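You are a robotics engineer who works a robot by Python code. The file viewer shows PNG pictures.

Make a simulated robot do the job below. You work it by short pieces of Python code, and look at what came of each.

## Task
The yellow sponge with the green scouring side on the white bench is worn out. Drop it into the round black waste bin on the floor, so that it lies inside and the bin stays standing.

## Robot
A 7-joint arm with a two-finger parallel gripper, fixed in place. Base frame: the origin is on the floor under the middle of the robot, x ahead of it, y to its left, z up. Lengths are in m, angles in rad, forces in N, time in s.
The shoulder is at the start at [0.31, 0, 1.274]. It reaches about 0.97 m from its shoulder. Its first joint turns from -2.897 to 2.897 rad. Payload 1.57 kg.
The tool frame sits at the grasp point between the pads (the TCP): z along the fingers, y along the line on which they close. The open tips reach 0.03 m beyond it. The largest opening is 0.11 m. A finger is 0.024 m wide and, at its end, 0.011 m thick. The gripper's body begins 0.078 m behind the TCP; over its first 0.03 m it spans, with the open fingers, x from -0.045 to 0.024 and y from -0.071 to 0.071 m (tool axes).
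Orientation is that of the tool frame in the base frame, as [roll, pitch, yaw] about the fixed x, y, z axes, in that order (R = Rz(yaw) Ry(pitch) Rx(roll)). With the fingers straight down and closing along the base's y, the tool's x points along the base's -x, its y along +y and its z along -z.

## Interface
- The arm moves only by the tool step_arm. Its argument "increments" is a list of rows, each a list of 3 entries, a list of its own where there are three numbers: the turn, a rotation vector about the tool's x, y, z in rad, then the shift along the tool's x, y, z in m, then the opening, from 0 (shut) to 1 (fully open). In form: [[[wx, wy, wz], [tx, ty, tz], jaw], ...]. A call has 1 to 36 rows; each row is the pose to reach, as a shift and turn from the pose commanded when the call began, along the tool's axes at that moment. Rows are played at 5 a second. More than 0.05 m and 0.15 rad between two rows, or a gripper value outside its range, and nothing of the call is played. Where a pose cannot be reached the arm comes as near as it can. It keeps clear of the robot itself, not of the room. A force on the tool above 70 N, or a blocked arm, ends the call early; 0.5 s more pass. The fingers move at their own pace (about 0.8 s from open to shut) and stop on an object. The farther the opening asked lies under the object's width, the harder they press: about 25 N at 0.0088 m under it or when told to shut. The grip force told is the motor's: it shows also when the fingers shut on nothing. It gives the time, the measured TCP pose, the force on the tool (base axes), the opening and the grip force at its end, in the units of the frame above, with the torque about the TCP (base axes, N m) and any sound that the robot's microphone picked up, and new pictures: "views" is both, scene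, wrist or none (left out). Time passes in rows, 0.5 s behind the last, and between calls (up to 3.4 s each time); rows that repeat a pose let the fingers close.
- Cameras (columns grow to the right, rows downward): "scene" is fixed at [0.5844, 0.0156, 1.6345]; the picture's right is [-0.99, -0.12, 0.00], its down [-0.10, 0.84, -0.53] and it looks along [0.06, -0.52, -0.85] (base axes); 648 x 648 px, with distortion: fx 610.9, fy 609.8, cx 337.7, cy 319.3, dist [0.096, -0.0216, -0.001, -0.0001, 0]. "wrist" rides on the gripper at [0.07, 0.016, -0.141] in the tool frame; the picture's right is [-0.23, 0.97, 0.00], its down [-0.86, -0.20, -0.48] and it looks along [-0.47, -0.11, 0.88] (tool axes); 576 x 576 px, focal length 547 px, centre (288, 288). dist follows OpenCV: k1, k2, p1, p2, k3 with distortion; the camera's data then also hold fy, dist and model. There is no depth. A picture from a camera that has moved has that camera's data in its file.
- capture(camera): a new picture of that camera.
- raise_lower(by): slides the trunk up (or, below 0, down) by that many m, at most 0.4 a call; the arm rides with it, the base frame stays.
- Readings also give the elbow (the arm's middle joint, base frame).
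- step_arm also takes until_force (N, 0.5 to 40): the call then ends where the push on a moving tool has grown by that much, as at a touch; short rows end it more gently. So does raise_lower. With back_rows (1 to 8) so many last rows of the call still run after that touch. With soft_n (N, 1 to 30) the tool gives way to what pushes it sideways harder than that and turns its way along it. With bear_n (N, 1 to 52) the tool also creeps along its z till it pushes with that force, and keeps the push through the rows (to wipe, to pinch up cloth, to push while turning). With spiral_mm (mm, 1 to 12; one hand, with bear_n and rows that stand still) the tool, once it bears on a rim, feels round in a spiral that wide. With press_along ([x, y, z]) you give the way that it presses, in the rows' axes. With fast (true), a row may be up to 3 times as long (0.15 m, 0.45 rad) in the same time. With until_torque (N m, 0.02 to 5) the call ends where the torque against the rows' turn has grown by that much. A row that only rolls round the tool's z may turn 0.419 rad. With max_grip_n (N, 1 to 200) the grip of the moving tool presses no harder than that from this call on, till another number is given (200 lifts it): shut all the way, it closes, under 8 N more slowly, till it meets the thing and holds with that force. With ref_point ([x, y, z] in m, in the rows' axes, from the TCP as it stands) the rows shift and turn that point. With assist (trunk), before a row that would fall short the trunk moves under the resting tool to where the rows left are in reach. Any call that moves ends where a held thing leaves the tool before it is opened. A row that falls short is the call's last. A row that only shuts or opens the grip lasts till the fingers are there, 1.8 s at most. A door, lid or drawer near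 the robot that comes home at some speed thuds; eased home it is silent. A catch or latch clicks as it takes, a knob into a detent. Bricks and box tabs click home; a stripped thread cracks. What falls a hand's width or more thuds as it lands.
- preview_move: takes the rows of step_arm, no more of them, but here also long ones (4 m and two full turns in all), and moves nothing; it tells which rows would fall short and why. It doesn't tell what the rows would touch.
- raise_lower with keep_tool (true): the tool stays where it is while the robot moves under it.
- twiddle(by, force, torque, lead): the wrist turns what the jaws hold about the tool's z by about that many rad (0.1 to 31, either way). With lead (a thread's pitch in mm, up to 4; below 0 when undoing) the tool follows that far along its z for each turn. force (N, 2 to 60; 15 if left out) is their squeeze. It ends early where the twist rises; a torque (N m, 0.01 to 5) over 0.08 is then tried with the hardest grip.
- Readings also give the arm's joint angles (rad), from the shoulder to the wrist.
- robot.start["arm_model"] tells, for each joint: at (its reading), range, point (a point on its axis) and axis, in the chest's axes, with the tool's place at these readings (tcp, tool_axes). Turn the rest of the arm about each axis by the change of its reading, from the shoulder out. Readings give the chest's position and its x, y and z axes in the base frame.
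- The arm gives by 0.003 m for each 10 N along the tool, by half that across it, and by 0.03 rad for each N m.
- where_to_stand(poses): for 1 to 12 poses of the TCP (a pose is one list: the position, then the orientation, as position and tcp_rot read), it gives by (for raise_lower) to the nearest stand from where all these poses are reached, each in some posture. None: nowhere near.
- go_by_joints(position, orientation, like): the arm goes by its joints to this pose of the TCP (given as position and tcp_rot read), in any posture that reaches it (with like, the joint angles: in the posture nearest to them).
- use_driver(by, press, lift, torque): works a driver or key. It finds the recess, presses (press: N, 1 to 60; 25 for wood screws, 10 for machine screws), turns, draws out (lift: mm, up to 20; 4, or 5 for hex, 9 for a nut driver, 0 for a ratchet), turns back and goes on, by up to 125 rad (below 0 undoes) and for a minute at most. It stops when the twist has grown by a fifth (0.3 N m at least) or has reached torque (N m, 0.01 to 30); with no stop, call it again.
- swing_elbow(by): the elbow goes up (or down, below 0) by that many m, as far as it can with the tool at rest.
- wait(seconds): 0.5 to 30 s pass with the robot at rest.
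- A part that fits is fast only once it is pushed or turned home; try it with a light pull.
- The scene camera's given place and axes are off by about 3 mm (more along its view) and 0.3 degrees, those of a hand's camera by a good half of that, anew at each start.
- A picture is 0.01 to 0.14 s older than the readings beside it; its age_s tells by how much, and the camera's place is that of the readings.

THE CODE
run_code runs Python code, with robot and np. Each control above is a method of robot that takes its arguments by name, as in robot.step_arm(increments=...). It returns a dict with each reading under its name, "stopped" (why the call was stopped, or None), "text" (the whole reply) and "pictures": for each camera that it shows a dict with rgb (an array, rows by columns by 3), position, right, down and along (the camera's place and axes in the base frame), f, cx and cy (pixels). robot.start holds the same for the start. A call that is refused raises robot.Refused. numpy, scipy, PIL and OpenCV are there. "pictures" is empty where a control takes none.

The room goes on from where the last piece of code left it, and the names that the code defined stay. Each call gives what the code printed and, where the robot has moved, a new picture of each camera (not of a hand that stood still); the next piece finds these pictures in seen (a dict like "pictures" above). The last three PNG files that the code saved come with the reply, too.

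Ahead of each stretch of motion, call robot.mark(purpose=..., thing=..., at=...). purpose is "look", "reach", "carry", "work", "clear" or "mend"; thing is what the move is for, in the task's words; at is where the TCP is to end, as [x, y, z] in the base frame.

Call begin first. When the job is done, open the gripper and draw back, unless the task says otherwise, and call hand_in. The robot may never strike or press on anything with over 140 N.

Request:
begin()

```text
The code runs in /workdir/runs/start0.
clock: 0.0
position: [0.5399, -0.2077, 1.1963]
tcp_rot: [-3.142, 0.001, -3.14]
force: [0.2, -0.1, 0.6]
wrist_torque: [0.01, 0.0, 0.0]
finger_gap: 0.1101
gripper_force: 0.0
joint angles: [1.82, 1.759, -1.108, 2.346, 2.035, -1.754, 0.613]
elbow: [0.2487, -0.3667, 1.3643]
trunk travel left (down, up): [-0.449, 0.161]
chest position: [0.3106, -0.0006, 1.2735]
chest axes: [[1.0, 0.0, -0.0003], [0.0, 1.0, 0.0006], [0.0003, -0.0006, 1.0]]
at 0 s; pictures: scene, wrist
```

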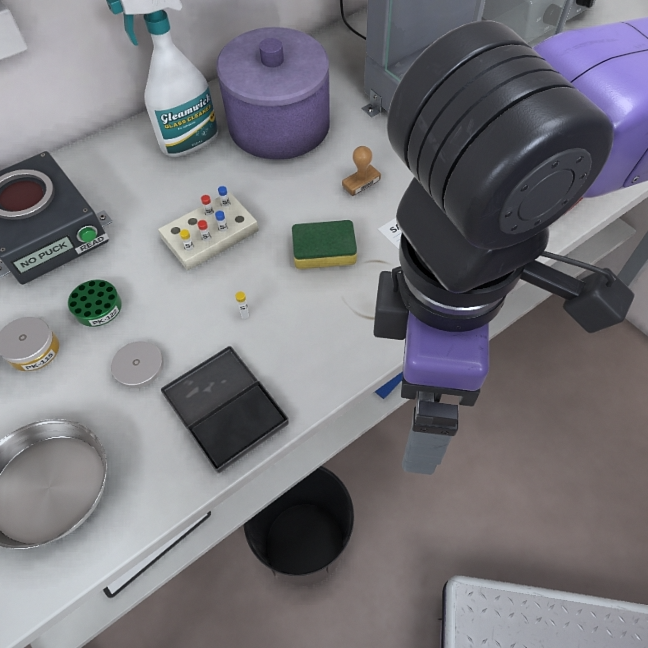

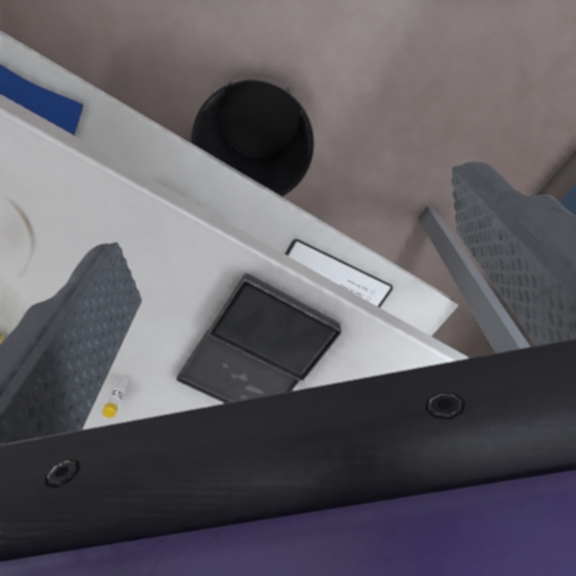

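```python
s=robot.start
for k,v in s.items():
    if k!='pictures': print(k,v)
for c,p in s['pictures'].items():
    print(c,{k:(v if k!='rgb' else v.shape) for k,v in p.items()})
from PIL import Image
for c,p in s['pictures'].items():
    im=Image.fromarray(p['rgb']); im.resize((im.width*2,im.height*2),Image.LANCZOS).save(c+'0.png')
```

```text
stopped None
text clock: 0.0
position: [0.5399, -0.2077, 1.1963]
tcp_rot: [-3.142, 0.001, -3.14]
force: [0.2, -0.1, 0.6]
wrist_torque: [0.01, 0.0, 0.0]
finger_gap: 0.1101
gripper_force: 0.0
joint angles: [1.82, 1.759, -1.108, 2.346, 2.035, -1.754, 0.613]
elbow: [0.2487, -0.3667, 1.3643]
trunk travel left (down, up): [-0.449, 0.161]
chest position: [0.3106, -0.0006, 1.2735]
chest axes: [[1.0, 0.0, -0.0003], [0.0, 1.0, 0.0006], [0.0003, -0.0006, 1.0]]
clock 0.0
position [0.5399, -0.2077, 1.1963]
tcp_rot [-3.142, 0.001, -3.14]
force [0.2, -0.1, 0.6]
wrist_torque [0.01, 0.0, 0.0]
finger_gap 0.1101
gripper_force 0.0
joint angles [1.82, 1.759, -1.108, 2.346, 2.035, -1.754, 0.613]
elbow [0.2487, -0.3667, 1.3643]
trunk travel left (down, up) [-0.449, 0.161]
chest position [0.3106, -0.0006, 1.2735]
chest axes [[1.0, 0.0, -0.0003], [0.0, 1.0, 0.0006], [0.0003, -0.0006, 1.0]]
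arm_model {'at': [1.82038, 1.75894, -1.10776, 2.34607, 2.0354, -1.75423, 0.61348], 'range': [[-2.86234, 2.86234], [-1.46608, 2.16421], [-2.56563, 2.56563], [0.03491, 2.56563], [-2.86234, 2.86234], [-2.00713, 2.00713], [-3.00197, 3.00197]], 'point': [[-0.0004, 0.0008, 0.1009], [-0.0004, 0.0008, 0.0009], [-0.0282, -0.1082, 0.0223], [-0.0593, -0.3677, 0.0891], [0.0448, -0.336, 0.1256], [0.2297, -0.2057, 0.1676], [0.2298, -0.2057, 0.0976]], 'axis': [[0.0003, -0.0006, -1.0], [-0.969, 0.247, -0.0005], [-0.2427, -0.9518, 0.1875], [-0.3917, 0.273, 0.8786], [0.8038, 0.5663, 0.1824], [0.5758, -0.8176, 0.0008], [0.0005, -0.0006, -1.0]], 'slides': [False, False, False, False, False, False, False], 'tcp': [0.2299, -0.2058, -0.0754], 'tool_axes': [[-1.0, -0.0001, -0.0005], [-0.0001, 1.0, -0.0006], [0.0005, -0.0006, -1.0]]}
scene {'position': array([0.5844, 0.0156, 1.6345]), 'right': array([-0.9924, -0.1231,  0.    ]), 'down': array([-0.1046,  0.8433, -0.5272]), 'along': array([ 0.0649, -0.5232, -0.8497]), 'f': 610.9, 'cx': 337.7, 'cy': 319.3, 'fy': 609.8, 'dist': array([ 0.096 , -0.0216, -0.001 , -0.0001,  0.    ]), 'model': 'radial', 'age_s': 0.096, 'rgb': (648, 648, 3)}
wrist {'position': array([ 0.4707, -0.1904,  1.3396]), 'right': array([0.2272, 0.9739, 0.0015]), 'down': array([ 0.8543, -0.2   ,  0.4799]), 'along': array([ 0.4676, -0.1078, -0.8774]), 'f': 547.2, 'cx': 288.0, 'cy': 288.0, 'age_s': 0.017, 'rgb': (576, 576, 3)}
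at 0 s; pictures: scene0.png, wrist0.png
```

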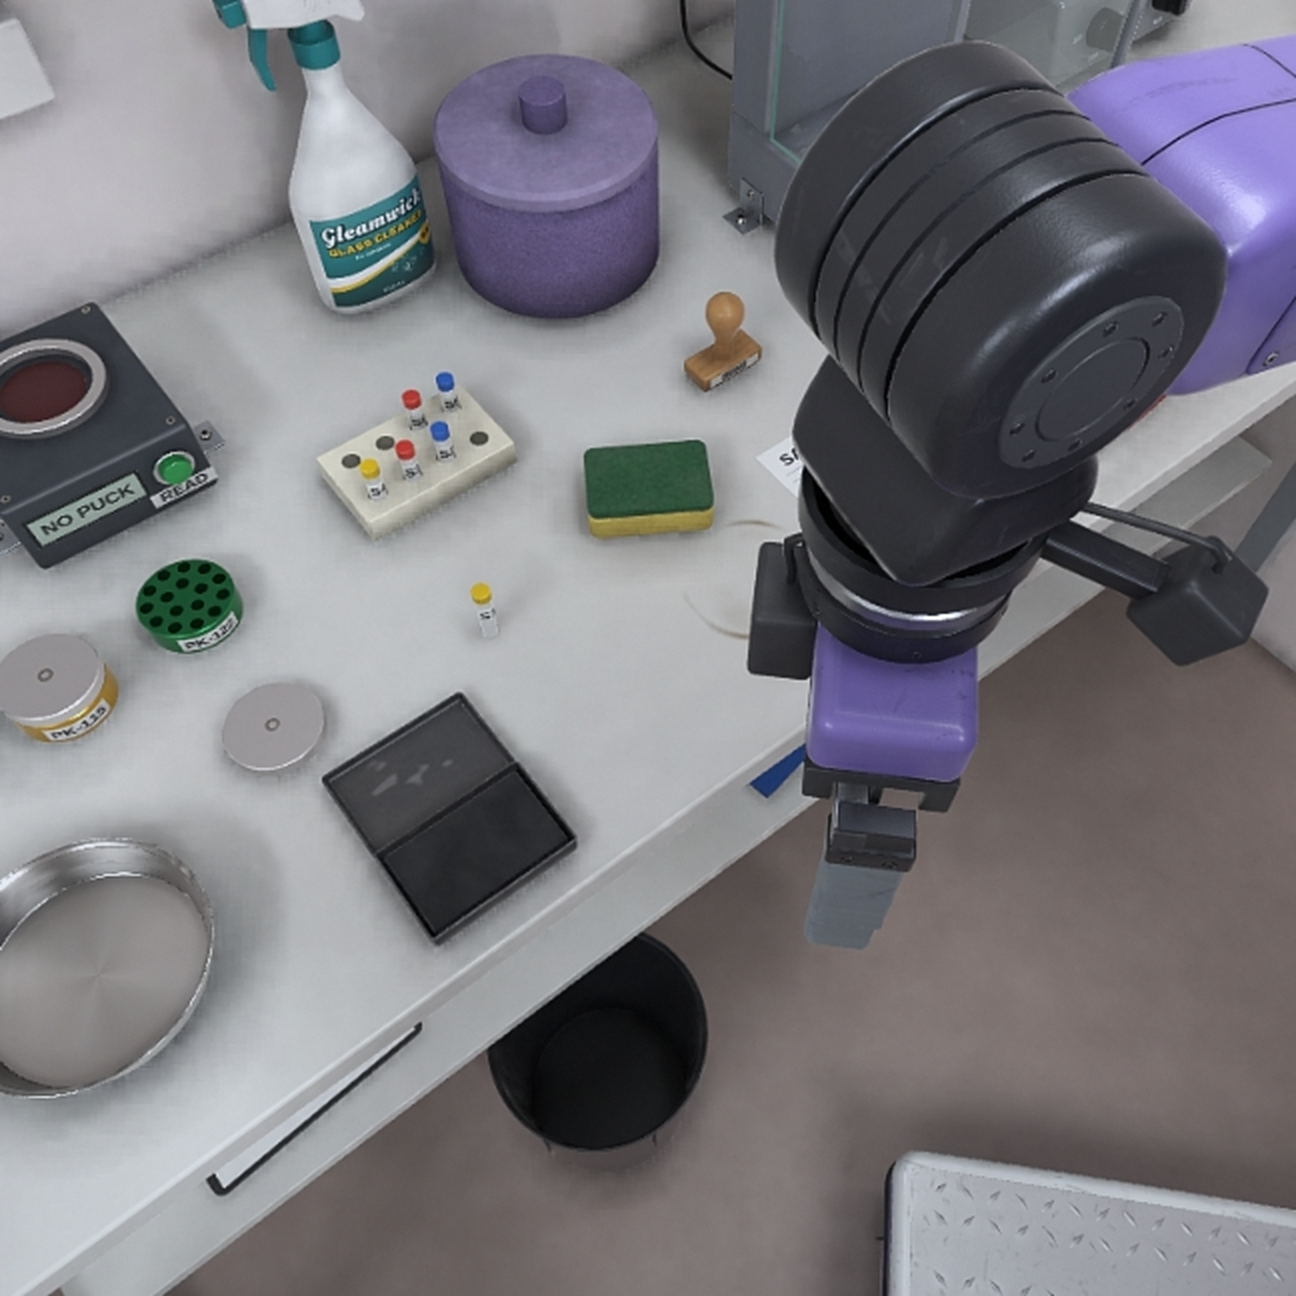

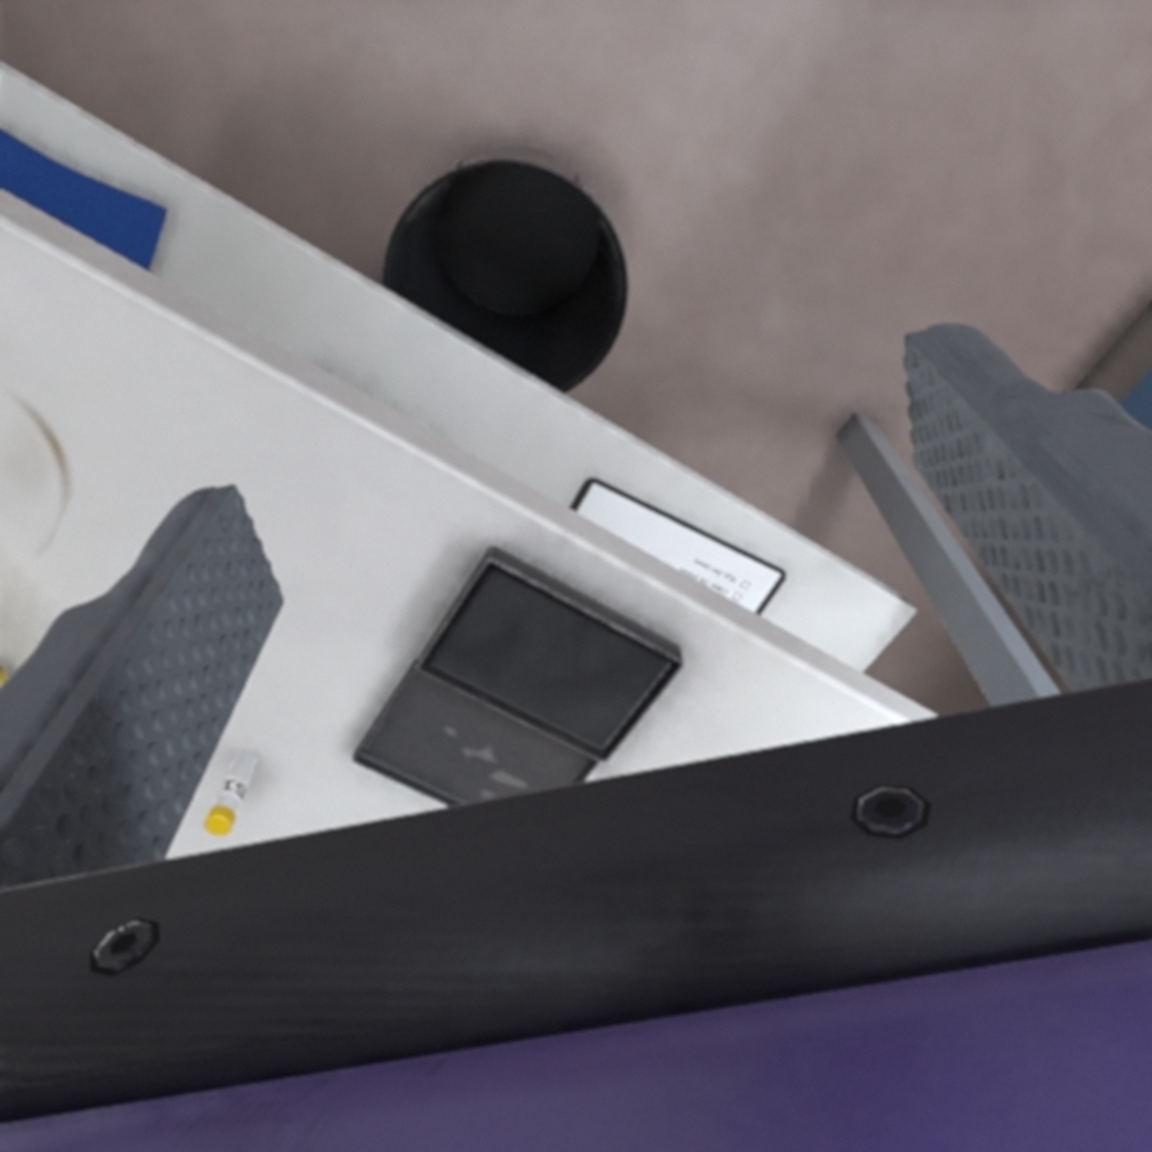

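```python
import cv2
S0=s['pictures']['scene'];W0=s['pictures']['wrist']
def ray(p,u,v):
    if 'dist' in p and p['dist'] is not None:
        K=np.array([[p['f'],0,p['cx']],[0,p.get('fy',p['f']),p['cy']],[0,0,1]])
        x,y=cv2.undistortPoints(np.array([[[u,v]]],float),K,np.array(p['dist']))[0,0]
    else:
        x=(u-p['cx'])/p['f'];y=(v-p['cy'])/p['f']
    d=np.array(p['right'])*x+np.array(p['down'])*y+np.array(p['along'])
    return np.array(p['position']),d/np.linalg.norm(d)
def proj(p,X):
    X=np.atleast_2d(X)-np.array(p['position'])
    c=np.stack([X@p['right'],X@p['down'],X@p['along']],1)
    K=np.array([[p['f'],0,p['cx']],[0,p.get('fy',p['f']),p['cy']],[0,0,1]])
    return cv2.projectPoints(c,np.zeros(3),np.zeros(3),K,np.array(p.get('dist',np.zeros(5)),float))[0][:,0]
def atz(p,u,v,z):
    o,d=ray(p,u,v);return o+d*(z-o[2])/d[2]
def tri(*obs):
    A=np.zeros((3,3));b=np.zeros(3);rs=[]
    for p,u,v in obs:
        o,d=ray(p,u,v);M=np.eye(3)-np.outer(d,d);A+=M;b+=M@o;rs.append((o,M))
    X=np.linalg.solve(A,b)
    return X.round(4),[round(float(np.linalg.norm(M@(X-o))),4) for o,M in rs]
for n,a,b in [('vialcap',(481,592),(220,822)),('vialbase',(490,634),(243,757)),('pad c1',(577,843),(492,553)),('pad c2',(437,938),(682,657)),('pad c3',(459,694),(357,757)),
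  ('blue',(767,798),(166,209)),('clip1',(421,1027),(591,478)),('clip2',(218,1194),(785,572)),('binbottom',(612,1075),(520,238))]:
    print(n,tri((S0,a[0]/2,a[1]/2),(W0,b[0]/2,b[1]/2)))
def crop(p,box,sc,name,gam=1):
    im=Image.fromarray((255*(p['rgb']/255.)**gam).astype(np.uint8)).crop(box);im.resize((im.width*sc,im.height*sc),Image.BICUBIC).save(name)
crop(S0,(230,450,370,600),7,'a.png',0.5)
crop(W0,(180,65,330,210),7,'b.png',0.5)
crop(S0,(275,200,375,290),10,'c.png')
```

```text
vialcap (array([ 0.7738, -0.433 ,  0.9409]), [0.0005, 0.0005])
vialbase (array([ 0.7749, -0.4348,  0.8877]), [0.0027, 0.0027])
pad c1 (array([ 0.6848, -0.278 ,  0.8982]), [0.0013, 0.0013])
pad c2 (array([ 0.7579, -0.2049,  0.9021]), [0.0003, 0.0003])
pad c3 (array([ 0.7835, -0.3765,  0.896 ]), [0.0004, 0.0004])
blue (array([ 0.5551, -0.5507,  0.4094]), [0.003, 0.003])
clip1 (array([ 0.8716, -0.2675,  0.4019]), [0.0011, 0.0011])
clip2 (array([ 1.022 , -0.1049,  0.3859]), [0.0002, 0.0002])
binbottom (array([ 0.7001, -0.3048,  0.1146]), [0.0001, 0.0001])
at 0 s; pictures: a.png, b.png, c.png
```

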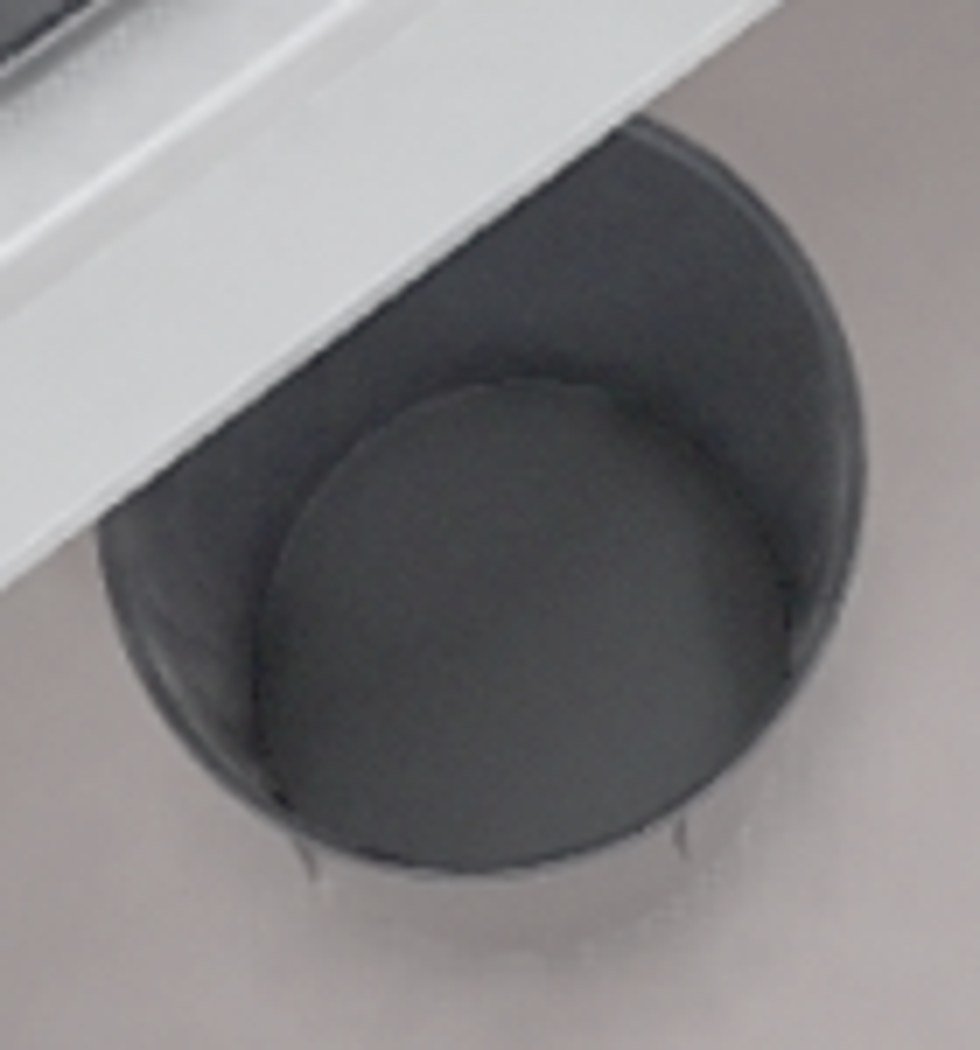

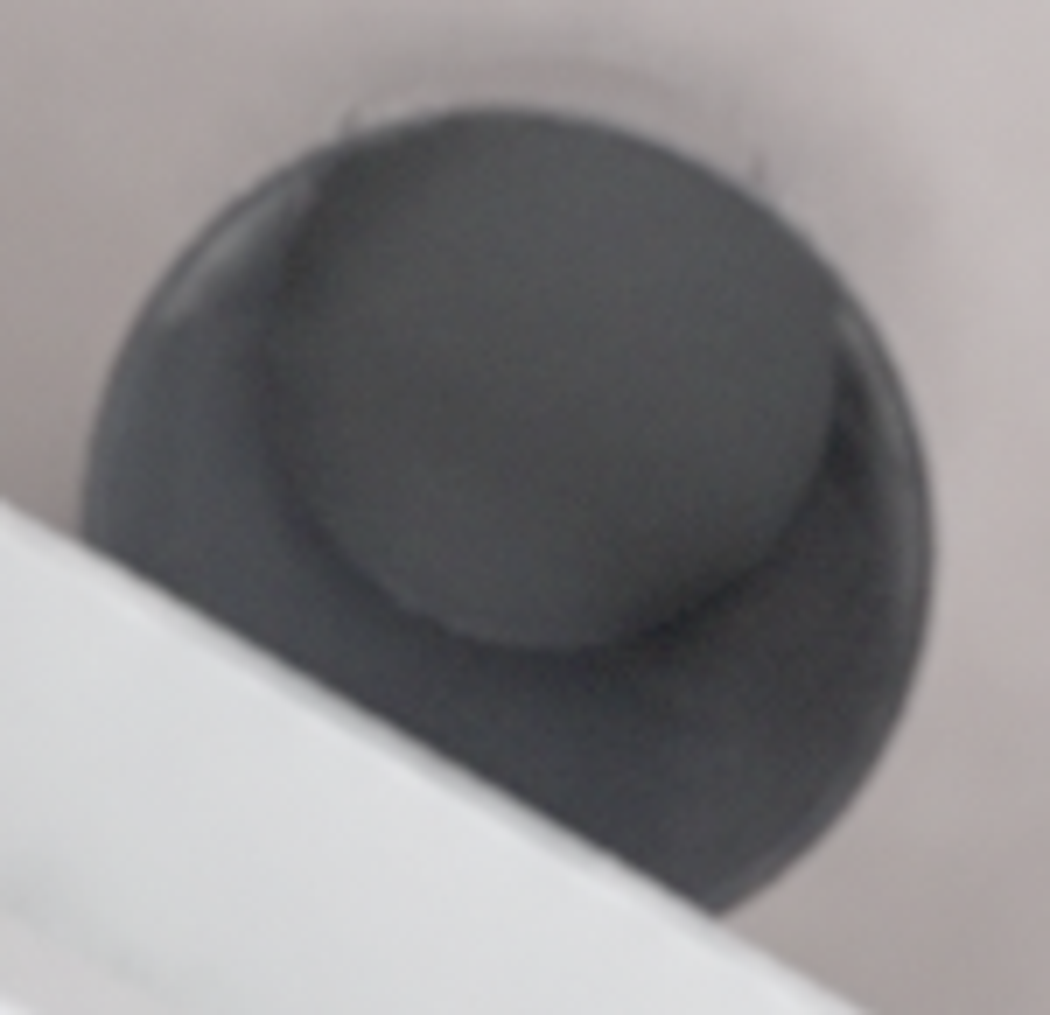

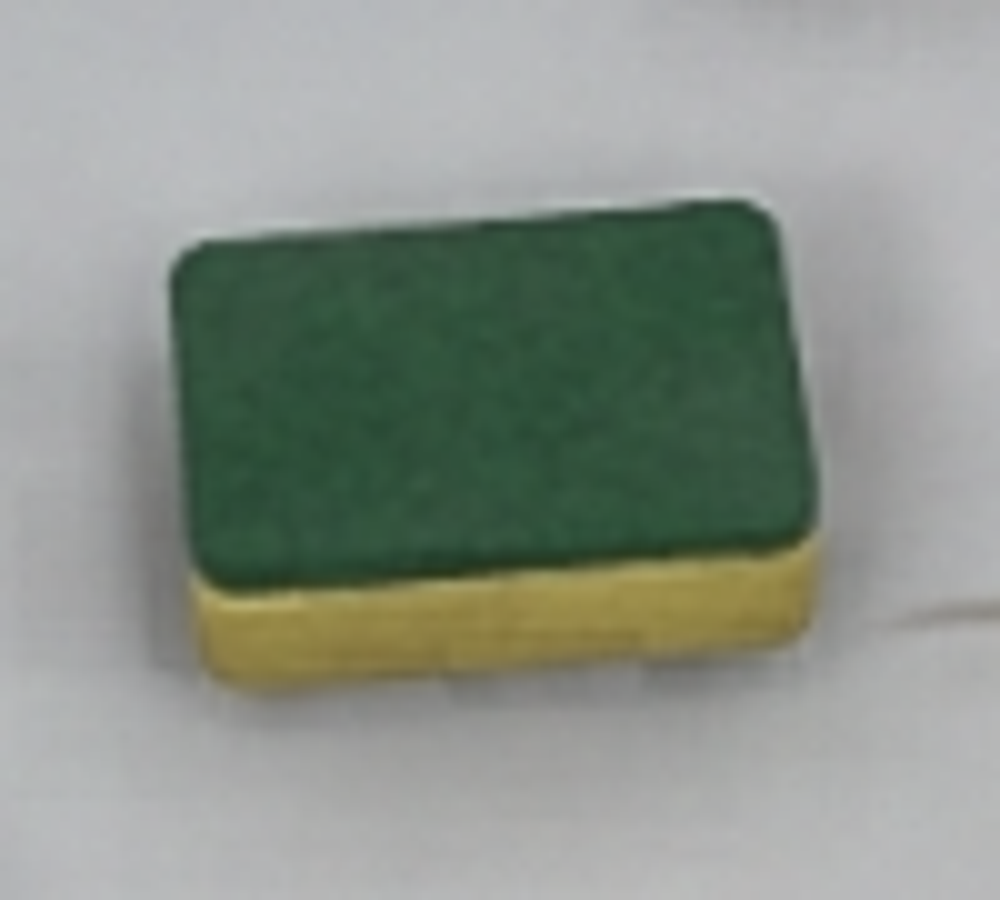

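```python
from scipy.optimize import least_squares
def cp(pts,box,sc): return [(box[0]+x/sc-.5,box[1]+y/sc-.5) for x,y in pts]
rimS=cp([(645,110),(740,170),(810,255),(855,360),(866,470),(845,600),(790,715),(700,805),(590,862),(470,878),(350,860),(240,805),(155,710),(110,600),(98,530)],(230,450),7)
rimW=cp([(82,520),(95,410),(150,285),(240,190),(350,130),(490,105),(620,122),(740,185),(840,280),(910,400),(937,540),(920,670),(860,785),(790,865),(725,912)],(180,65),7)
botS=cp([(285,800),(255,690),(265,590),(330,465),(420,400),(520,376),(620,395),(720,470),(780,570),(793,650)],(230,450),7)
botW=cp([(300,235),(268,360),(300,495),(400,605),(540,653),(680,610),(790,510),(835,390)],(180,65),7)
def fit(a,b,x0,fixz=None):
    def res(x):
        z=x[2] if fixz is None else fixz
        return [np.linalg.norm(atz(p,u,v,z)[:2]-x[:2])-x[3] for p,l in((S0,a),(W0,b)) for u,v in l]
    r=least_squares(res,x0);return r.x.round(4),np.abs(r.fun).max().round(4)
print('rim',fit(rimS,rimW,[.7,-.3,.3,.11]))
print('bot',fit(botS,botW,[.7,-.3,.0,.11]))
print('bot',fit(botS,botW,[.7,-.3,.0,.11],0.01))
for z in(.2,.25,.3,.35):
    print(z,fit(rimS,[],[.7,-.3,.3,.11],z),fit([],rimW,[.7,-.3,.3,.11],z))
# edges
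def line(a,b):
    ns=[]
    for p,l in((S0,a),(W0,b)):
        D=np.array([ray(p,u/2,v/2)[1] for u,v in l]);n=np.linalg.svd(D)[2][-1];ns.append((n,n@p['position']))
    d=np.cross(ns[0][0],ns[1][0]);d/=np.linalg.norm(d)
    X=np.linalg.solve(np.array([ns[0][0],ns[1][0],d]),[ns[0][1],ns[1][1],d@[.7,-.3,.5]]);return X.round(4),d.round(4)
print('bench top edge',line([(2,1295),(400,1018),(800,728)],[(0,219),(480,490),(905,720)]))
print('shelf edge',line([(160,1294),(487,1048),(643,932),(812,806)],[(0,60),(383,284),(565,393),(917,609)]))
for z in (.88,.89,.9):
    print(z,[atz(S0,u/2,v/2,z).round(3) for u,v in [(2,1295),(400,1018),(800,728),(1290,378)]],[atz(W0,u/2,v/2,z).round(3) for u,v in [(0,219),(480,490),(905,720)]])
for z in (.38,.4):
    print(z,[atz(S0,u/2,v/2,z).round(3) for u,v in [(160,1294),(487,1048),(643,932),(812,806),(1268,462)]],[atz(W0,u/2,v/2,z).round(3) for u,v in [(0,60),(383,284),(565,393),(917,609)]])
sp=cp([(166,245),(772,193),(823,520),(195,572)],(275,200),10)
for z in(.915,.925):
    P=np.array([atz(S0,u,v,z) for u,v in sp]);print(P.round(4),P.mean(0),np.linalg.norm(P-np.roll(P,1,0),axis=1))
print([atz(S0,u,v,.888).round(4) for u,v in cp([(205,695),(815,643)],(275,200),10)])
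print('base corner',[atz(S0,450,578,z).round(3) for z in(.1,.2,.3,.4)])
```

```text
rim (array([ 0.7121, -0.316 ,  0.2724,  0.119 ]), np.float64(0.0028))
bot (array([ 0.7119, -0.3161,  0.0145,  0.0955]), np.float64(0.0035))
bot (array([ 0.7124, -0.3166,  0.    ,  0.0959]), np.float64(0.0037))
0.2 (array([ 0.7177, -0.3327,  0.3254,  0.126 ]), np.float64(0.0011)) (array([ 0.7297, -0.3256,  0.1965,  0.1265]), np.float64(0.0009))
0.25 (array([ 0.713 , -0.3205,  0.3006,  0.1216]), np.float64(0.0011)) (array([ 0.7183, -0.3197,  0.1453,  0.121 ]), np.float64(0.0008))
0.3 (array([ 0.7084, -0.3084,  0.3   ,  0.1172]), np.float64(0.001)) (array([ 0.707 , -0.3137,  0.2936,  0.1154]), np.float64(0.0008))
0.35 (array([ 0.7037, -0.2963,  0.3   ,  0.1128]), np.float64(0.001)) (array([ 0.6956, -0.3078, -0.5258,  0.1099]), np.float64(0.0008))
bench top edge (array([ 0.71  , -0.2151,  0.9032]), array([ 0.7433,  0.6506, -0.1554]))
shelf edge (array([ 0.707 , -0.2769,  0.5839]), array([-0.7389, -0.6314,  0.2351]))
0.88 [array([ 0.944, -0.   ,  0.88 ]), array([ 0.774, -0.161,  0.88 ]), array([ 0.547, -0.387,  0.88 ]), array([ 0.177, -0.758,  0.88 ])] [array([ 0.502, -0.437,  0.88 ]), array([ 0.662, -0.28 ,  0.88 ]), array([ 0.837, -0.101,  0.88 ])]
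0.89 [array([0.939, 0.   , 0.89 ]), array([ 0.771, -0.159,  0.89 ]), array([ 0.548, -0.382,  0.89 ]), array([ 0.182, -0.748,  0.89 ])] [array([ 0.501, -0.432,  0.89 ]), array([ 0.658, -0.278,  0.89 ]), array([ 0.829, -0.103,  0.89 ])]
0.9 [array([0.934, 0.   , 0.9  ]), array([ 0.769, -0.156,  0.9  ]), array([ 0.548, -0.376,  0.9  ]), array([ 0.187, -0.738,  0.9  ])] [array([ 0.5  , -0.426,  0.9  ]), array([ 0.653, -0.276,  0.9  ]), array([ 0.821, -0.105,  0.9  ])]
0.38 [array([ 1.047, -0.024,  0.38 ]), array([ 0.807, -0.259,  0.38 ]), array([ 0.669, -0.393,  0.38 ]), array([ 0.503, -0.558,  0.38 ]), array([-0.049, -1.119,  0.38 ])] [array([ 0.423, -0.647,  0.38 ]), array([ 0.661, -0.406,  0.38 ]), array([ 0.794, -0.275,  0.38 ]), array([1.098, 0.021, 0.38 ])]
0.4 [array([ 1.04 , -0.024,  0.4  ]), array([ 0.803, -0.255,  0.4  ]), array([ 0.668, -0.387,  0.4  ]), array([ 0.504, -0.549,  0.4  ]), array([-0.038, -1.101,  0.4  ])] [array([ 0.424, -0.638,  0.4  ]), array([ 0.657, -0.402,  0.4  ]), array([ 0.787, -0.273,  0.4  ]), array([1.085, 0.016, 0.4  ])]
[[ 0.7312 -0.5892  0.915 ]
 [ 0.6404 -0.611   0.915 ]
 [ 0.6258 -0.5488  0.915 ]
 [ 0.7169 -0.5277  0.915 ]] [ 0.67857834 -0.56917407  0.915     ] [0.06313177 0.09341088 0.06387603 0.09347637]
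[[ 0.7292 -0.5808  0.925 ]
 [ 0.6396 -0.6023  0.925 ]
 [ 0.6252 -0.541   0.925 ]
 [ 0.715  -0.5201  0.925 ]] [ 0.67726939 -0.56104656  0.925     ] [0.06225433 0.0921126  0.06298825 0.09217718]
[array([ 0.7166, -0.5252,  0.888 ]), array([ 0.626 , -0.5463,  0.888 ])]
base corner [array([ 0.358, -0.263,  0.1  ]), array([ 0.373, -0.244,  0.2  ]), array([ 0.387, -0.226,  0.3  ]), array([ 0.402, -0.208,  0.4  ])]
at 0 s; pictures: none, as the robot has not moved
```

```python
from scipy.spatial.transform import Rotation as Ro, Slerp
from scipy.special import comb
Rdown=np.diag([-1.,1,-1])
def Rz(a): return Ro.from_euler('z',a).as_matrix()
def Rt(yaw,tilt=0): return Rz(yaw)@Ro.from_euler('y',-tilt).as_matrix()@Rdown
def rpy(R): return Ro.from_matrix(R).as_euler('xyz').tolist()
def pose(r): return np.array(r['position']),Ro.from_euler('xyz',r['tcp_rot']).as_matrix()
nn=np.array([1,-1,0])/2**.5; tt=np.array([1,1,0])/2**.5
def dtz(d,t,z): return nn*d+tt*t+np.array([0,0,z])
def path(P,R0,R1,j0,j1,n):
    P=np.array(P);k=len(P)-1;u=np.linspace(0,1,400)
    C=sum(comb(k,i)*(u**i*(1-u)**(k-i))[:,None]*P[i] for i in range(k+1))
    L=np.r_[0,np.cumsum(np.linalg.norm(np.diff(C,axis=0),axis=1))];L/=L[-1]
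    sl=Slerp([0,1],Ro.from_matrix([R0,R1]));out=[]
    for i in range(1,n+1):
        a=i/n;a=a*a*(3-2*a)
        out.append((np.array([np.interp(a,L,C[:,j]) for j in range(3)]),sl(a).as_matrix(),j0+(j1-j0)*a))
    return out
def rows(p0,R0,ps): return [[Ro.from_matrix(R0.T@R).as_rotvec().tolist(),(R0.T@(p-p0)).tolist(),float(j)] for p,R,j in ps]
p0,R0=pose(s)
Rg=Rt(np.radians(13.2)); pre=np.array([.678,-.567,1.01])
ps=path([p0,[.66,-.52,1.16],pre],R0,Rg,1,.85,16)
print(robot.preview_move(increments=rows(p0,R0,ps+[(np.array([.678,-.567,.92]),Rg,.85)]))['text'])
tb=np.array([.712,-.316,0])@tt
Rb=Rt(np.radians(-45),np.radians(30)); pb=dtz(.70,tb,.31);print(Rb.round(2),pb,tb)
print(robot.where_to_stand(poses=[pb.tolist()+rpy(Rb)]))
print(robot.where_to_stand(poses=[pb.tolist()+rpy(Rb),[.678,-.567,.92]+rpy(Rg)]))
for n,u,v in [('stamp',362,185),('cabinet',372,108),('pot',278,130),('rack',257,228)]: print(n,atz(S0,u,v,.888).round(3))
```

```text
every row is in reach
[[-0.61  0.71  0.35]
 [ 0.61  0.71 -0.35]
 [-0.5   0.   -0.87]] [ 0.69297475 -0.29697475  0.31      ] 0.2800142853498727
{'stopped': None, 'text': 'by: -0.3', 'by': -0.3, 'pictures': {}}
{'stopped': None, 'text': 'by: -0.2', 'by': -0.2, 'pictures': {}}
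stamp [ 0.634 -0.709  0.888]
cabinet [ 0.635 -0.898  0.888]
pot [ 0.794 -0.82   0.888]
rack [ 0.789 -0.597  0.888]
at 0 s; pictures: scene, wrist
```

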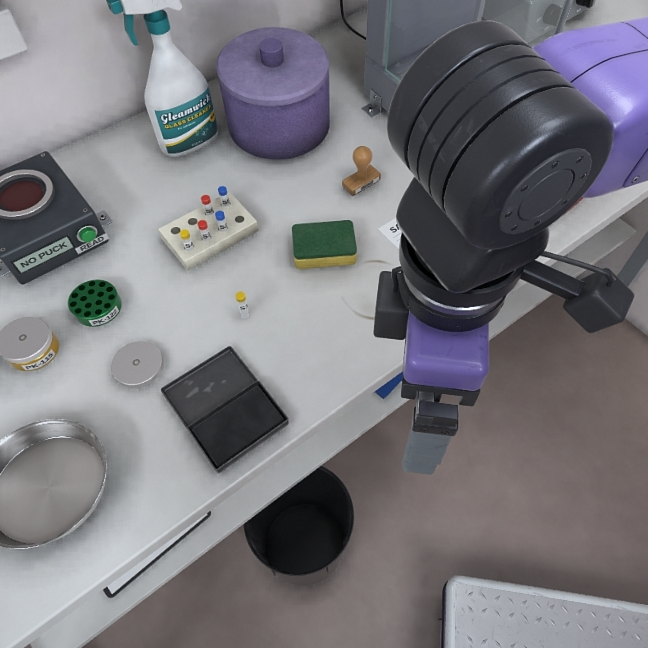

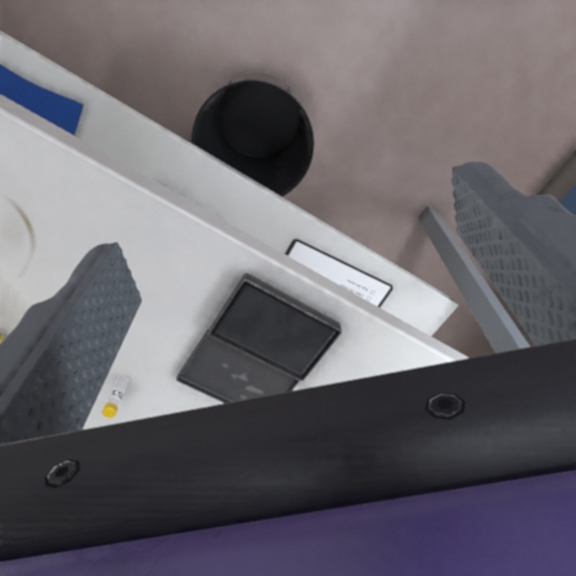

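```python
robot.mark(purpose="reach",thing="yellow sponge",at=[.678,-.567,.923])
r=robot.step_arm(increments=rows(p0,R0,ps));print(r['text'])
pc,Rc=ps[-1][:2]
```

```text
clock: 4.3
position: [0.6773, -0.567, 1.012]
tcp_rot: [-3.139, -0.002, -2.916]
force: [-0.1, 1.2, -0.1]
wrist_torque: [-0.02, 0.0, 0.03]
finger_gap: 0.093
gripper_force: 0.1
joint angles: [1.445, 1.541, -1.571, 0.962, 1.543, -1.553, -0.71]
elbow: [0.3955, -0.3714, 1.2593]
joints allow a turn about the tool's z of: [3.665, -2.269]
trunk travel left (down, up): [-0.449, 0.161]
chest position: [0.3107, -0.0004, 1.2758]
chest axes: [[1.0, 0.0, -0.0005], [0.0, 1.0, 0.001], [0.0005, -0.001, 1.0]]
at 4 s; pictures: scene, wrist
```

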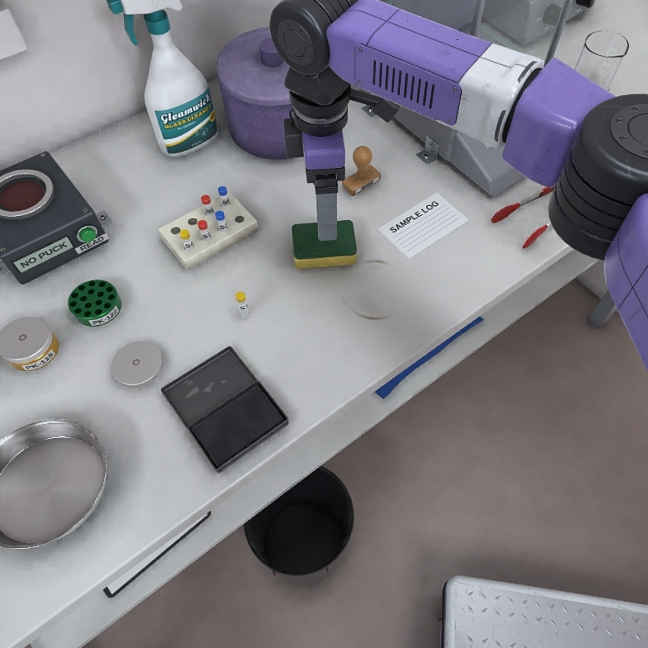

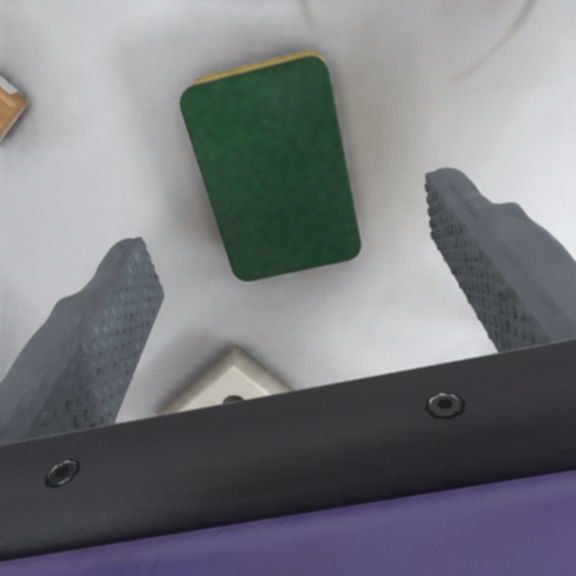

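```python
W1=seen['wrist'];S1=seen['scene']
wc=[(364,257),(237,284),(177,89),(325,52)]
sc=[sp[3],sp[0],sp[1],sp[2]]
T=[tri((S0,*a),(W1,*b)) for a,b in zip(sc,wc)]
for t in T: print(t)
print(np.mean([t[0] for t in T],0))
P=np.array([atz(W1,*b,.917) for b in wc]);print(P.round(4),P.mean(0),np.linalg.norm(P-np.roll(P,1,0),axis=1))
e=P[0]-P[3]+P[1]-P[2];print(np.degrees(np.arctan2(e[1],e[0])))
print('stain',tri((S0,342,296),(W1,452,81)))
crop(S1,(340,100,648,420),4,'a.png');crop(W1,(150,20,400,310),4,'b.png')
```

```text
(array([ 0.7178, -0.5282,  0.9151]), [0.001, 0.001])
(array([ 0.7323, -0.5899,  0.9152]), [0.0012, 0.0012])
(array([ 0.6411, -0.611 ,  0.9152]), [0.0007, 0.0007])
(array([ 0.6268, -0.55  ,  0.9137]), [0.001, 0.001])
[ 0.6795   -0.569775  0.9148  ]
[[ 0.718  -0.5288  0.917 ]
 [ 0.7326 -0.5902  0.917 ]
 [ 0.6415 -0.6107  0.917 ]
 [ 0.6275 -0.5502  0.917 ]] [ 0.67987521 -0.56997422  0.917     ] [0.09299213 0.0631643  0.09337355 0.06215091]
13.01649034129248
stain (array([ 0.6418, -0.4883,  0.8833]), [0.0013, 0.0013])
at 4 s; pictures: a.png, b.png
```

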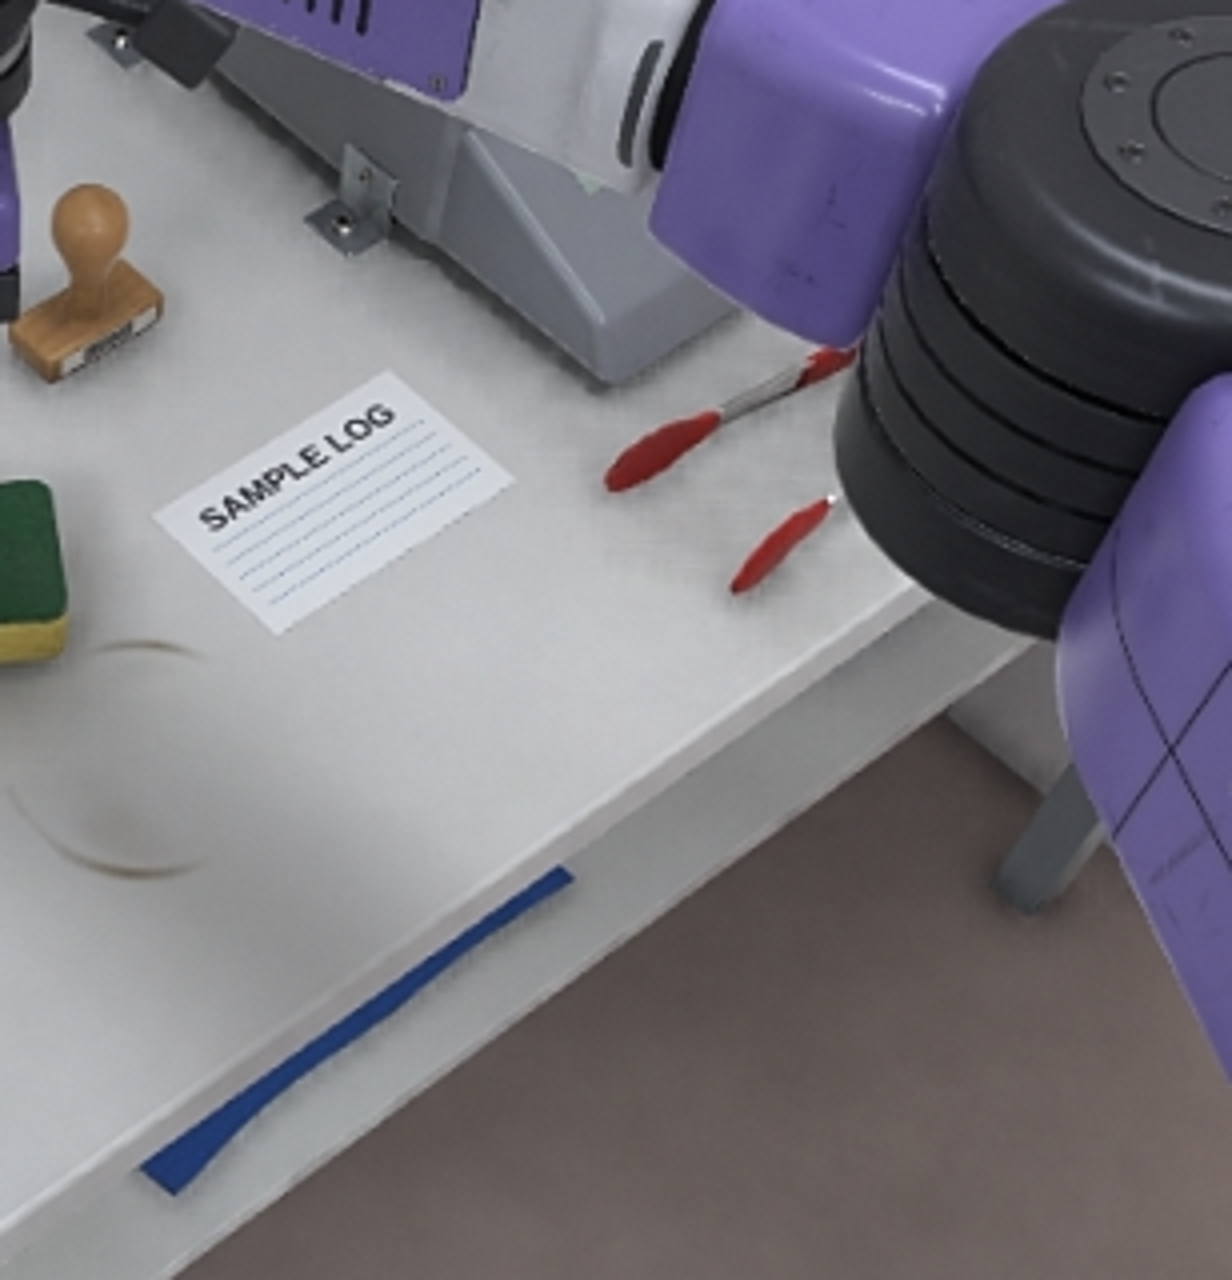

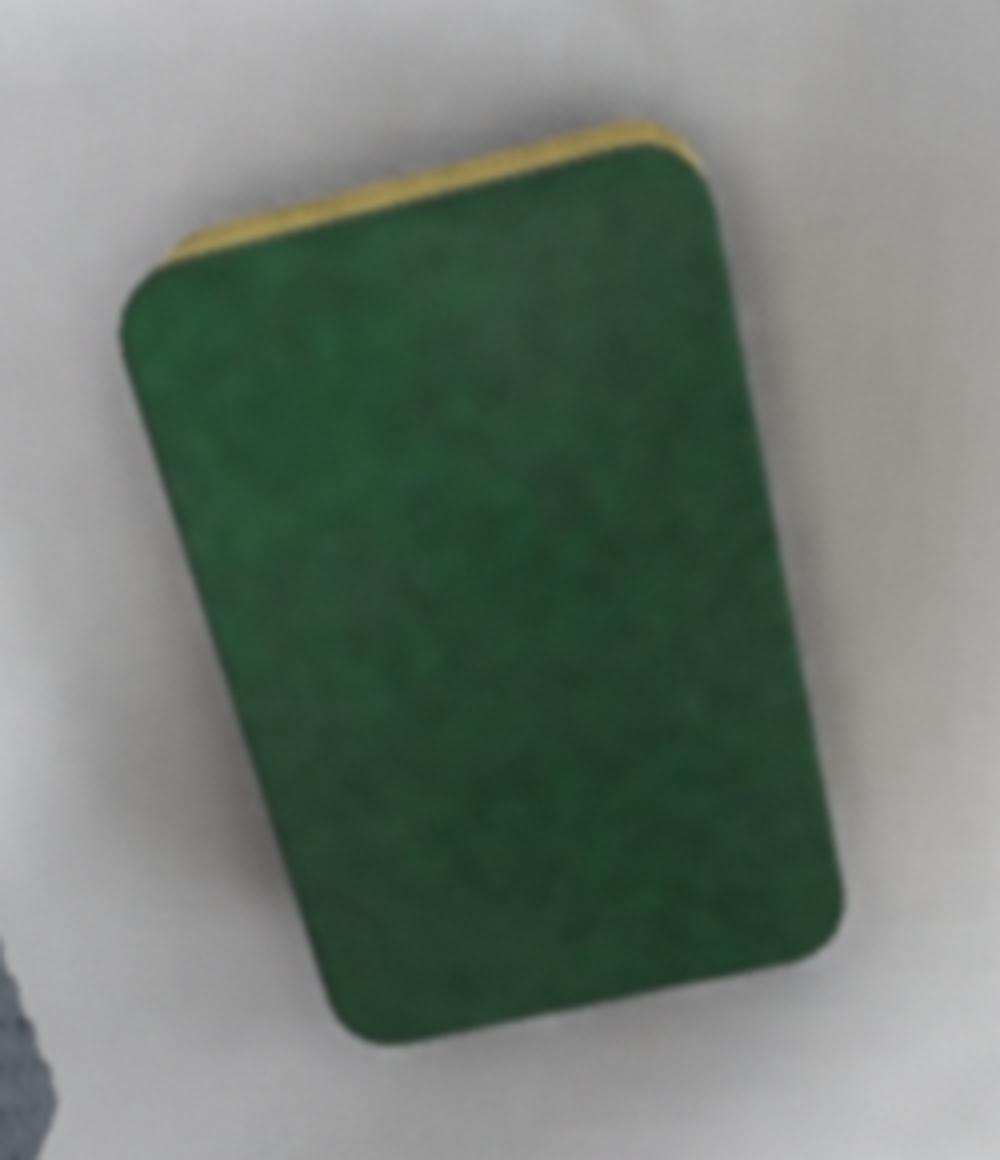

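```python
pg=np.array([.680,-.570,.920])
robot.mark(purpose="reach",thing="yellow sponge",at=pg.tolist())
ps=path([pc,pg+[0,0,.05],pg],Rc,Rg,.85,.85,7)+[(pg,Rg,0.0)]
r=robot.step_arm(increments=rows(pc,Rc,ps),max_grip_n=10);print(r['text'])
pc,Rc=ps[-1][:2]
```

```text
clock: 9.0
position: [0.6785, -0.5694, 0.9248]
tcp_rot: [3.136, 0.003, -2.913]
force: [0.7, 0.9, 2.2]
wrist_torque: [-0.03, 0.0, -0.01]
finger_gap: 0.0496
gripper_force: 5.9
joint angles: [1.405, 1.424, -1.614, 0.862, 1.491, -1.443, -0.764]
elbow: [0.4092, -0.3662, 1.2133]
joints allow a turn about the tool's z of: [3.665, -2.094]
trunk travel left (down, up): [-0.449, 0.161]
chest position: [0.3103, -0.0011, 1.2724]
chest axes: [[1.0, 0.0, -0.0005], [0.0, 1.0, 0.001], [0.0005, -0.001, 1.0]]
at 9 s; pictures: scene, wrist
```

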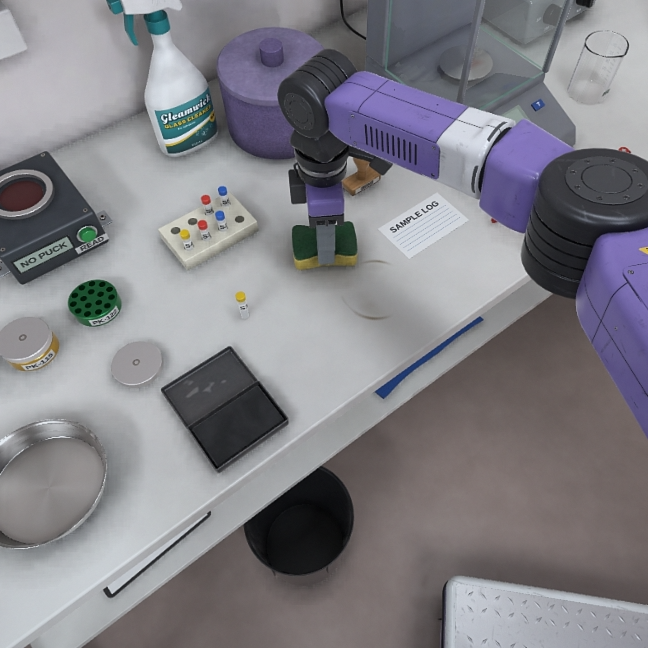

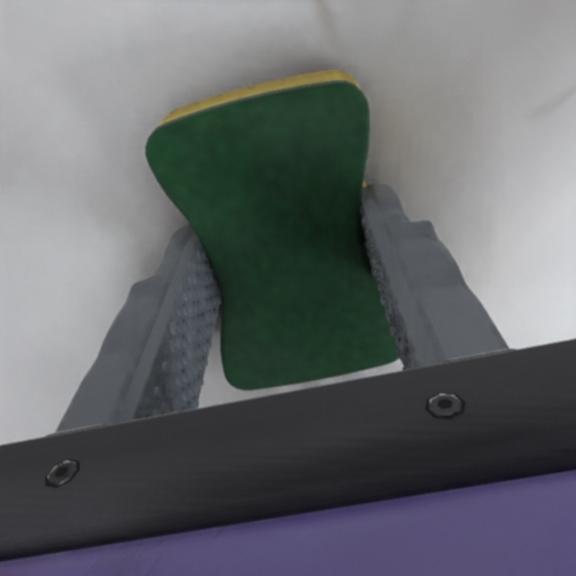

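```python
M=s['arm_model']
def fk(q,chest):
    R=np.eye(3);t=np.zeros(3);pts=[]
    for i in range(7):
        p=np.array(M['point'][i]);a=np.array(M['axis'][i]);a/=np.linalg.norm(a)
        pts.append(R@p+t+chest)
        Q=Ro.from_rotvec(a*(q[i]-M['at'][i])).as_matrix()
        t=t+R@(p-Q@p);R=R@Q
    return R@np.array(M['tcp'])+t+chest,R@np.array(M['tool_axes']).T,pts
def ik(q,p,R,chest):
    q=np.array(q,float);lo,hi=np.array(M['range']).T
    def err(q):
        a,b,_=fk(q,chest);return np.r_[p-a,.3*Ro.from_matrix(R@b.T).as_rotvec()]
    for _ in range(25):
        e=err(q)
        if np.linalg.norm(e)<1e-4:break
        J=np.array([(e-err(q+1e-5*np.eye(7)[i]))/1e-5 for i in range(7)]).T
        q=np.clip(q+J.T@np.linalg.solve(J@J.T+1e-4*np.eye(6),e),lo,hi)
    return q,np.linalg.norm(err(q))
D=lambda p:np.array([p@nn,p@tt,p[2]]).round(3)
cor=np.array([[x,y,z] for x in(-.047,.047) for y in(-.032,.032) for z in(.008,.04)])
def sim(q,ps,chest,step=2):
    for i,(p,R,j) in enumerate(ps):
        q,e=ik(q,p,R,chest);pts=fk(q,chest)[2];c=p+cor@R.T
        if i%step==step-1 or i==len(ps)-1: print(i,'tcp',D(p),'sp dmax %.3f zmin %.3f'%((c@nn).max(),c[:,2].min()),'wr',D(pts[5]),'el',D(pts[3]),q.round(2),round(e,3))
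    return q
Ra=Rt(np.radians(-45),np.radians(18));pa=dtz(.565,.24,.79)
psA=path([pc,pc+[0,0,.14],dtz(.66,.08,1.02),dtz(.50,.09,1.04),dtz(.55,.16,.93),pa],Rc,Ra,0,0,24)
ch=np.array(r['chest position'])
q=sim(r['joint angles'],psA,ch)
dz=np.array([0,0,-.33])
psC=path([pa+dz,dtz(.61,.27,.36),pb+[0,0,.01]],Ra,Rb,0,0,12)
q=sim(q,psC,ch+dz)
rw=rows(pc,Rc,psA)
print(max(np.linalg.norm(np.diff([x[1] for x in rw],axis=0),axis=1)),max(np.linalg.norm(np.diff([x[0] for x in rw],axis=0),axis=1)))
print(robot.preview_move(increments=rw)['text'])
```

```text
1 tcp [0.883 0.078 0.932] sp dmax 0.936 zmin 0.891 wr [0.882 0.077 1.175] el [0.548 0.028 1.219] [ 1.41  1.43 -1.61  0.88  1.49 -1.44 -0.74] 0.0
3 tcp [0.873 0.078 0.962] sp dmax 0.927 zmin 0.921 wr [0.868 0.075 1.205] el [0.536 0.006 1.233] [ 1.48  1.47 -1.6   1.01  1.5  -1.47 -0.62] 0.0
5 tcp [0.837 0.079 0.995] sp dmax 0.894 zmin 0.952 wr [0.825 0.074 1.238] el [ 0.504 -0.037  1.248] [ 1.62  1.5  -1.58  1.28  1.51 -1.5  -0.42] 0.0
7 tcp [0.778 0.081 1.014] sp dmax 0.837 zmin 0.969 wr [0.759 0.074 1.256] el [ 0.456 -0.082  1.254] [ 1.79  1.52 -1.56  1.59  1.5  -1.5  -0.17] 0.0
9 tcp [0.709 0.087 1.019] sp dmax 0.770 zmin 0.972 wr [0.681 0.078 1.26 ] el [ 0.402 -0.118  1.252] [ 1.96  1.51 -1.56  1.9   1.47 -1.49  0.09] 0.0
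11 tcp [0.636 0.099 1.009] sp dmax 0.699 zmin 0.961 wr [0.598 0.089 1.249] el [ 0.348 -0.141  1.24 ] [ 2.11  1.48 -1.59  2.18  1.4  -1.47  0.34] 0.0
13 tcp [0.576 0.124 0.977] sp dmax 0.638 zmin 0.927 wr [0.528 0.115 1.215] el [ 0.312 -0.148  1.21 ] [ 2.21  1.42 -1.69  2.41  1.23 -1.47  0.61] 0.0
15 tcp [0.553 0.161 0.923] sp dmax 0.615 zmin 0.872 wr [0.497 0.153 1.159] el [ 0.314 -0.135  1.159] [ 2.19  1.29 -1.87  2.48  0.97 -1.48  0.85] 0.0
17 tcp [0.555 0.193 0.87 ] sp dmax 0.615 zmin 0.819 wr [0.49  0.188 1.105] el [ 0.325 -0.11   1.107] [ 2.14  1.16 -2.01  2.44  0.75 -1.5   1.  ] 0.0
19 tcp [0.56  0.218 0.828] sp dmax 0.619 zmin 0.776 wr [0.49  0.215 1.061] el [ 0.331 -0.086  1.069] [ 2.11  1.06 -2.09  2.37  0.59 -1.5   1.1 ] 0.0
21 tcp [0.564 0.234 0.8  ] sp dmax 0.621 zmin 0.748 wr [0.49  0.233 1.032] el [ 0.332 -0.068  1.046] [ 2.09  0.99 -2.14  2.31  0.5  -1.49  1.15] 0.0
23 tcp [0.565 0.24  0.79 ] sp dmax 0.622 zmin 0.737 wr [0.49  0.24  1.021] el [ 0.332 -0.062  1.038] [ 2.08  0.96 -2.16  2.28  0.46 -1.48  1.17] 0.0
1 tcp [0.571 0.244 0.447] sp dmax 0.629 zmin 0.394 wr [0.493 0.244 0.677] el [ 0.333 -0.056  0.702] [ 2.07  0.94 -2.17  2.25  0.43 -1.45  1.17] 0.0
3 tcp [0.589 0.253 0.415] sp dmax 0.648 zmin 0.361 wr [0.502 0.253 0.642] el [ 0.337 -0.041  0.688] [ 2.04  0.9  -2.19  2.14  0.35 -1.37  1.18] 0.0
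5 tcp [0.619 0.264 0.378] sp dmax 0.678 zmin 0.322 wr [0.52  0.264 0.6  ] el [ 0.345 -0.019  0.671] [ 1.99  0.83 -2.19  1.98  0.27 -1.27  1.17] 0.0
7 tcp [0.655 0.273 0.346] sp dmax 0.715 zmin 0.289 wr [0.545 0.273 0.563] el [0.357 0.005 0.657] [ 1.91  0.78 -2.14  1.82  0.21 -1.16  1.16] 0.0
9 tcp [0.687 0.278 0.326] sp dmax 0.747 zmin 0.269 wr [0.568 0.278 0.539] el [0.37  0.025 0.649] [ 1.83  0.74 -2.07  1.68  0.18 -1.08  1.15] 0.0
11 tcp [0.7  0.28 0.32] sp dmax 0.761 zmin 0.262 wr [0.578 0.28  0.53 ] el [0.376 0.033 0.647] [ 1.8   0.73 -2.04  1.63  0.17 -1.05  1.15] 0.0
0.03732474247091992 0.06604542072216485
every row is in reach
at 9 s; pictures: scene, wrist
```

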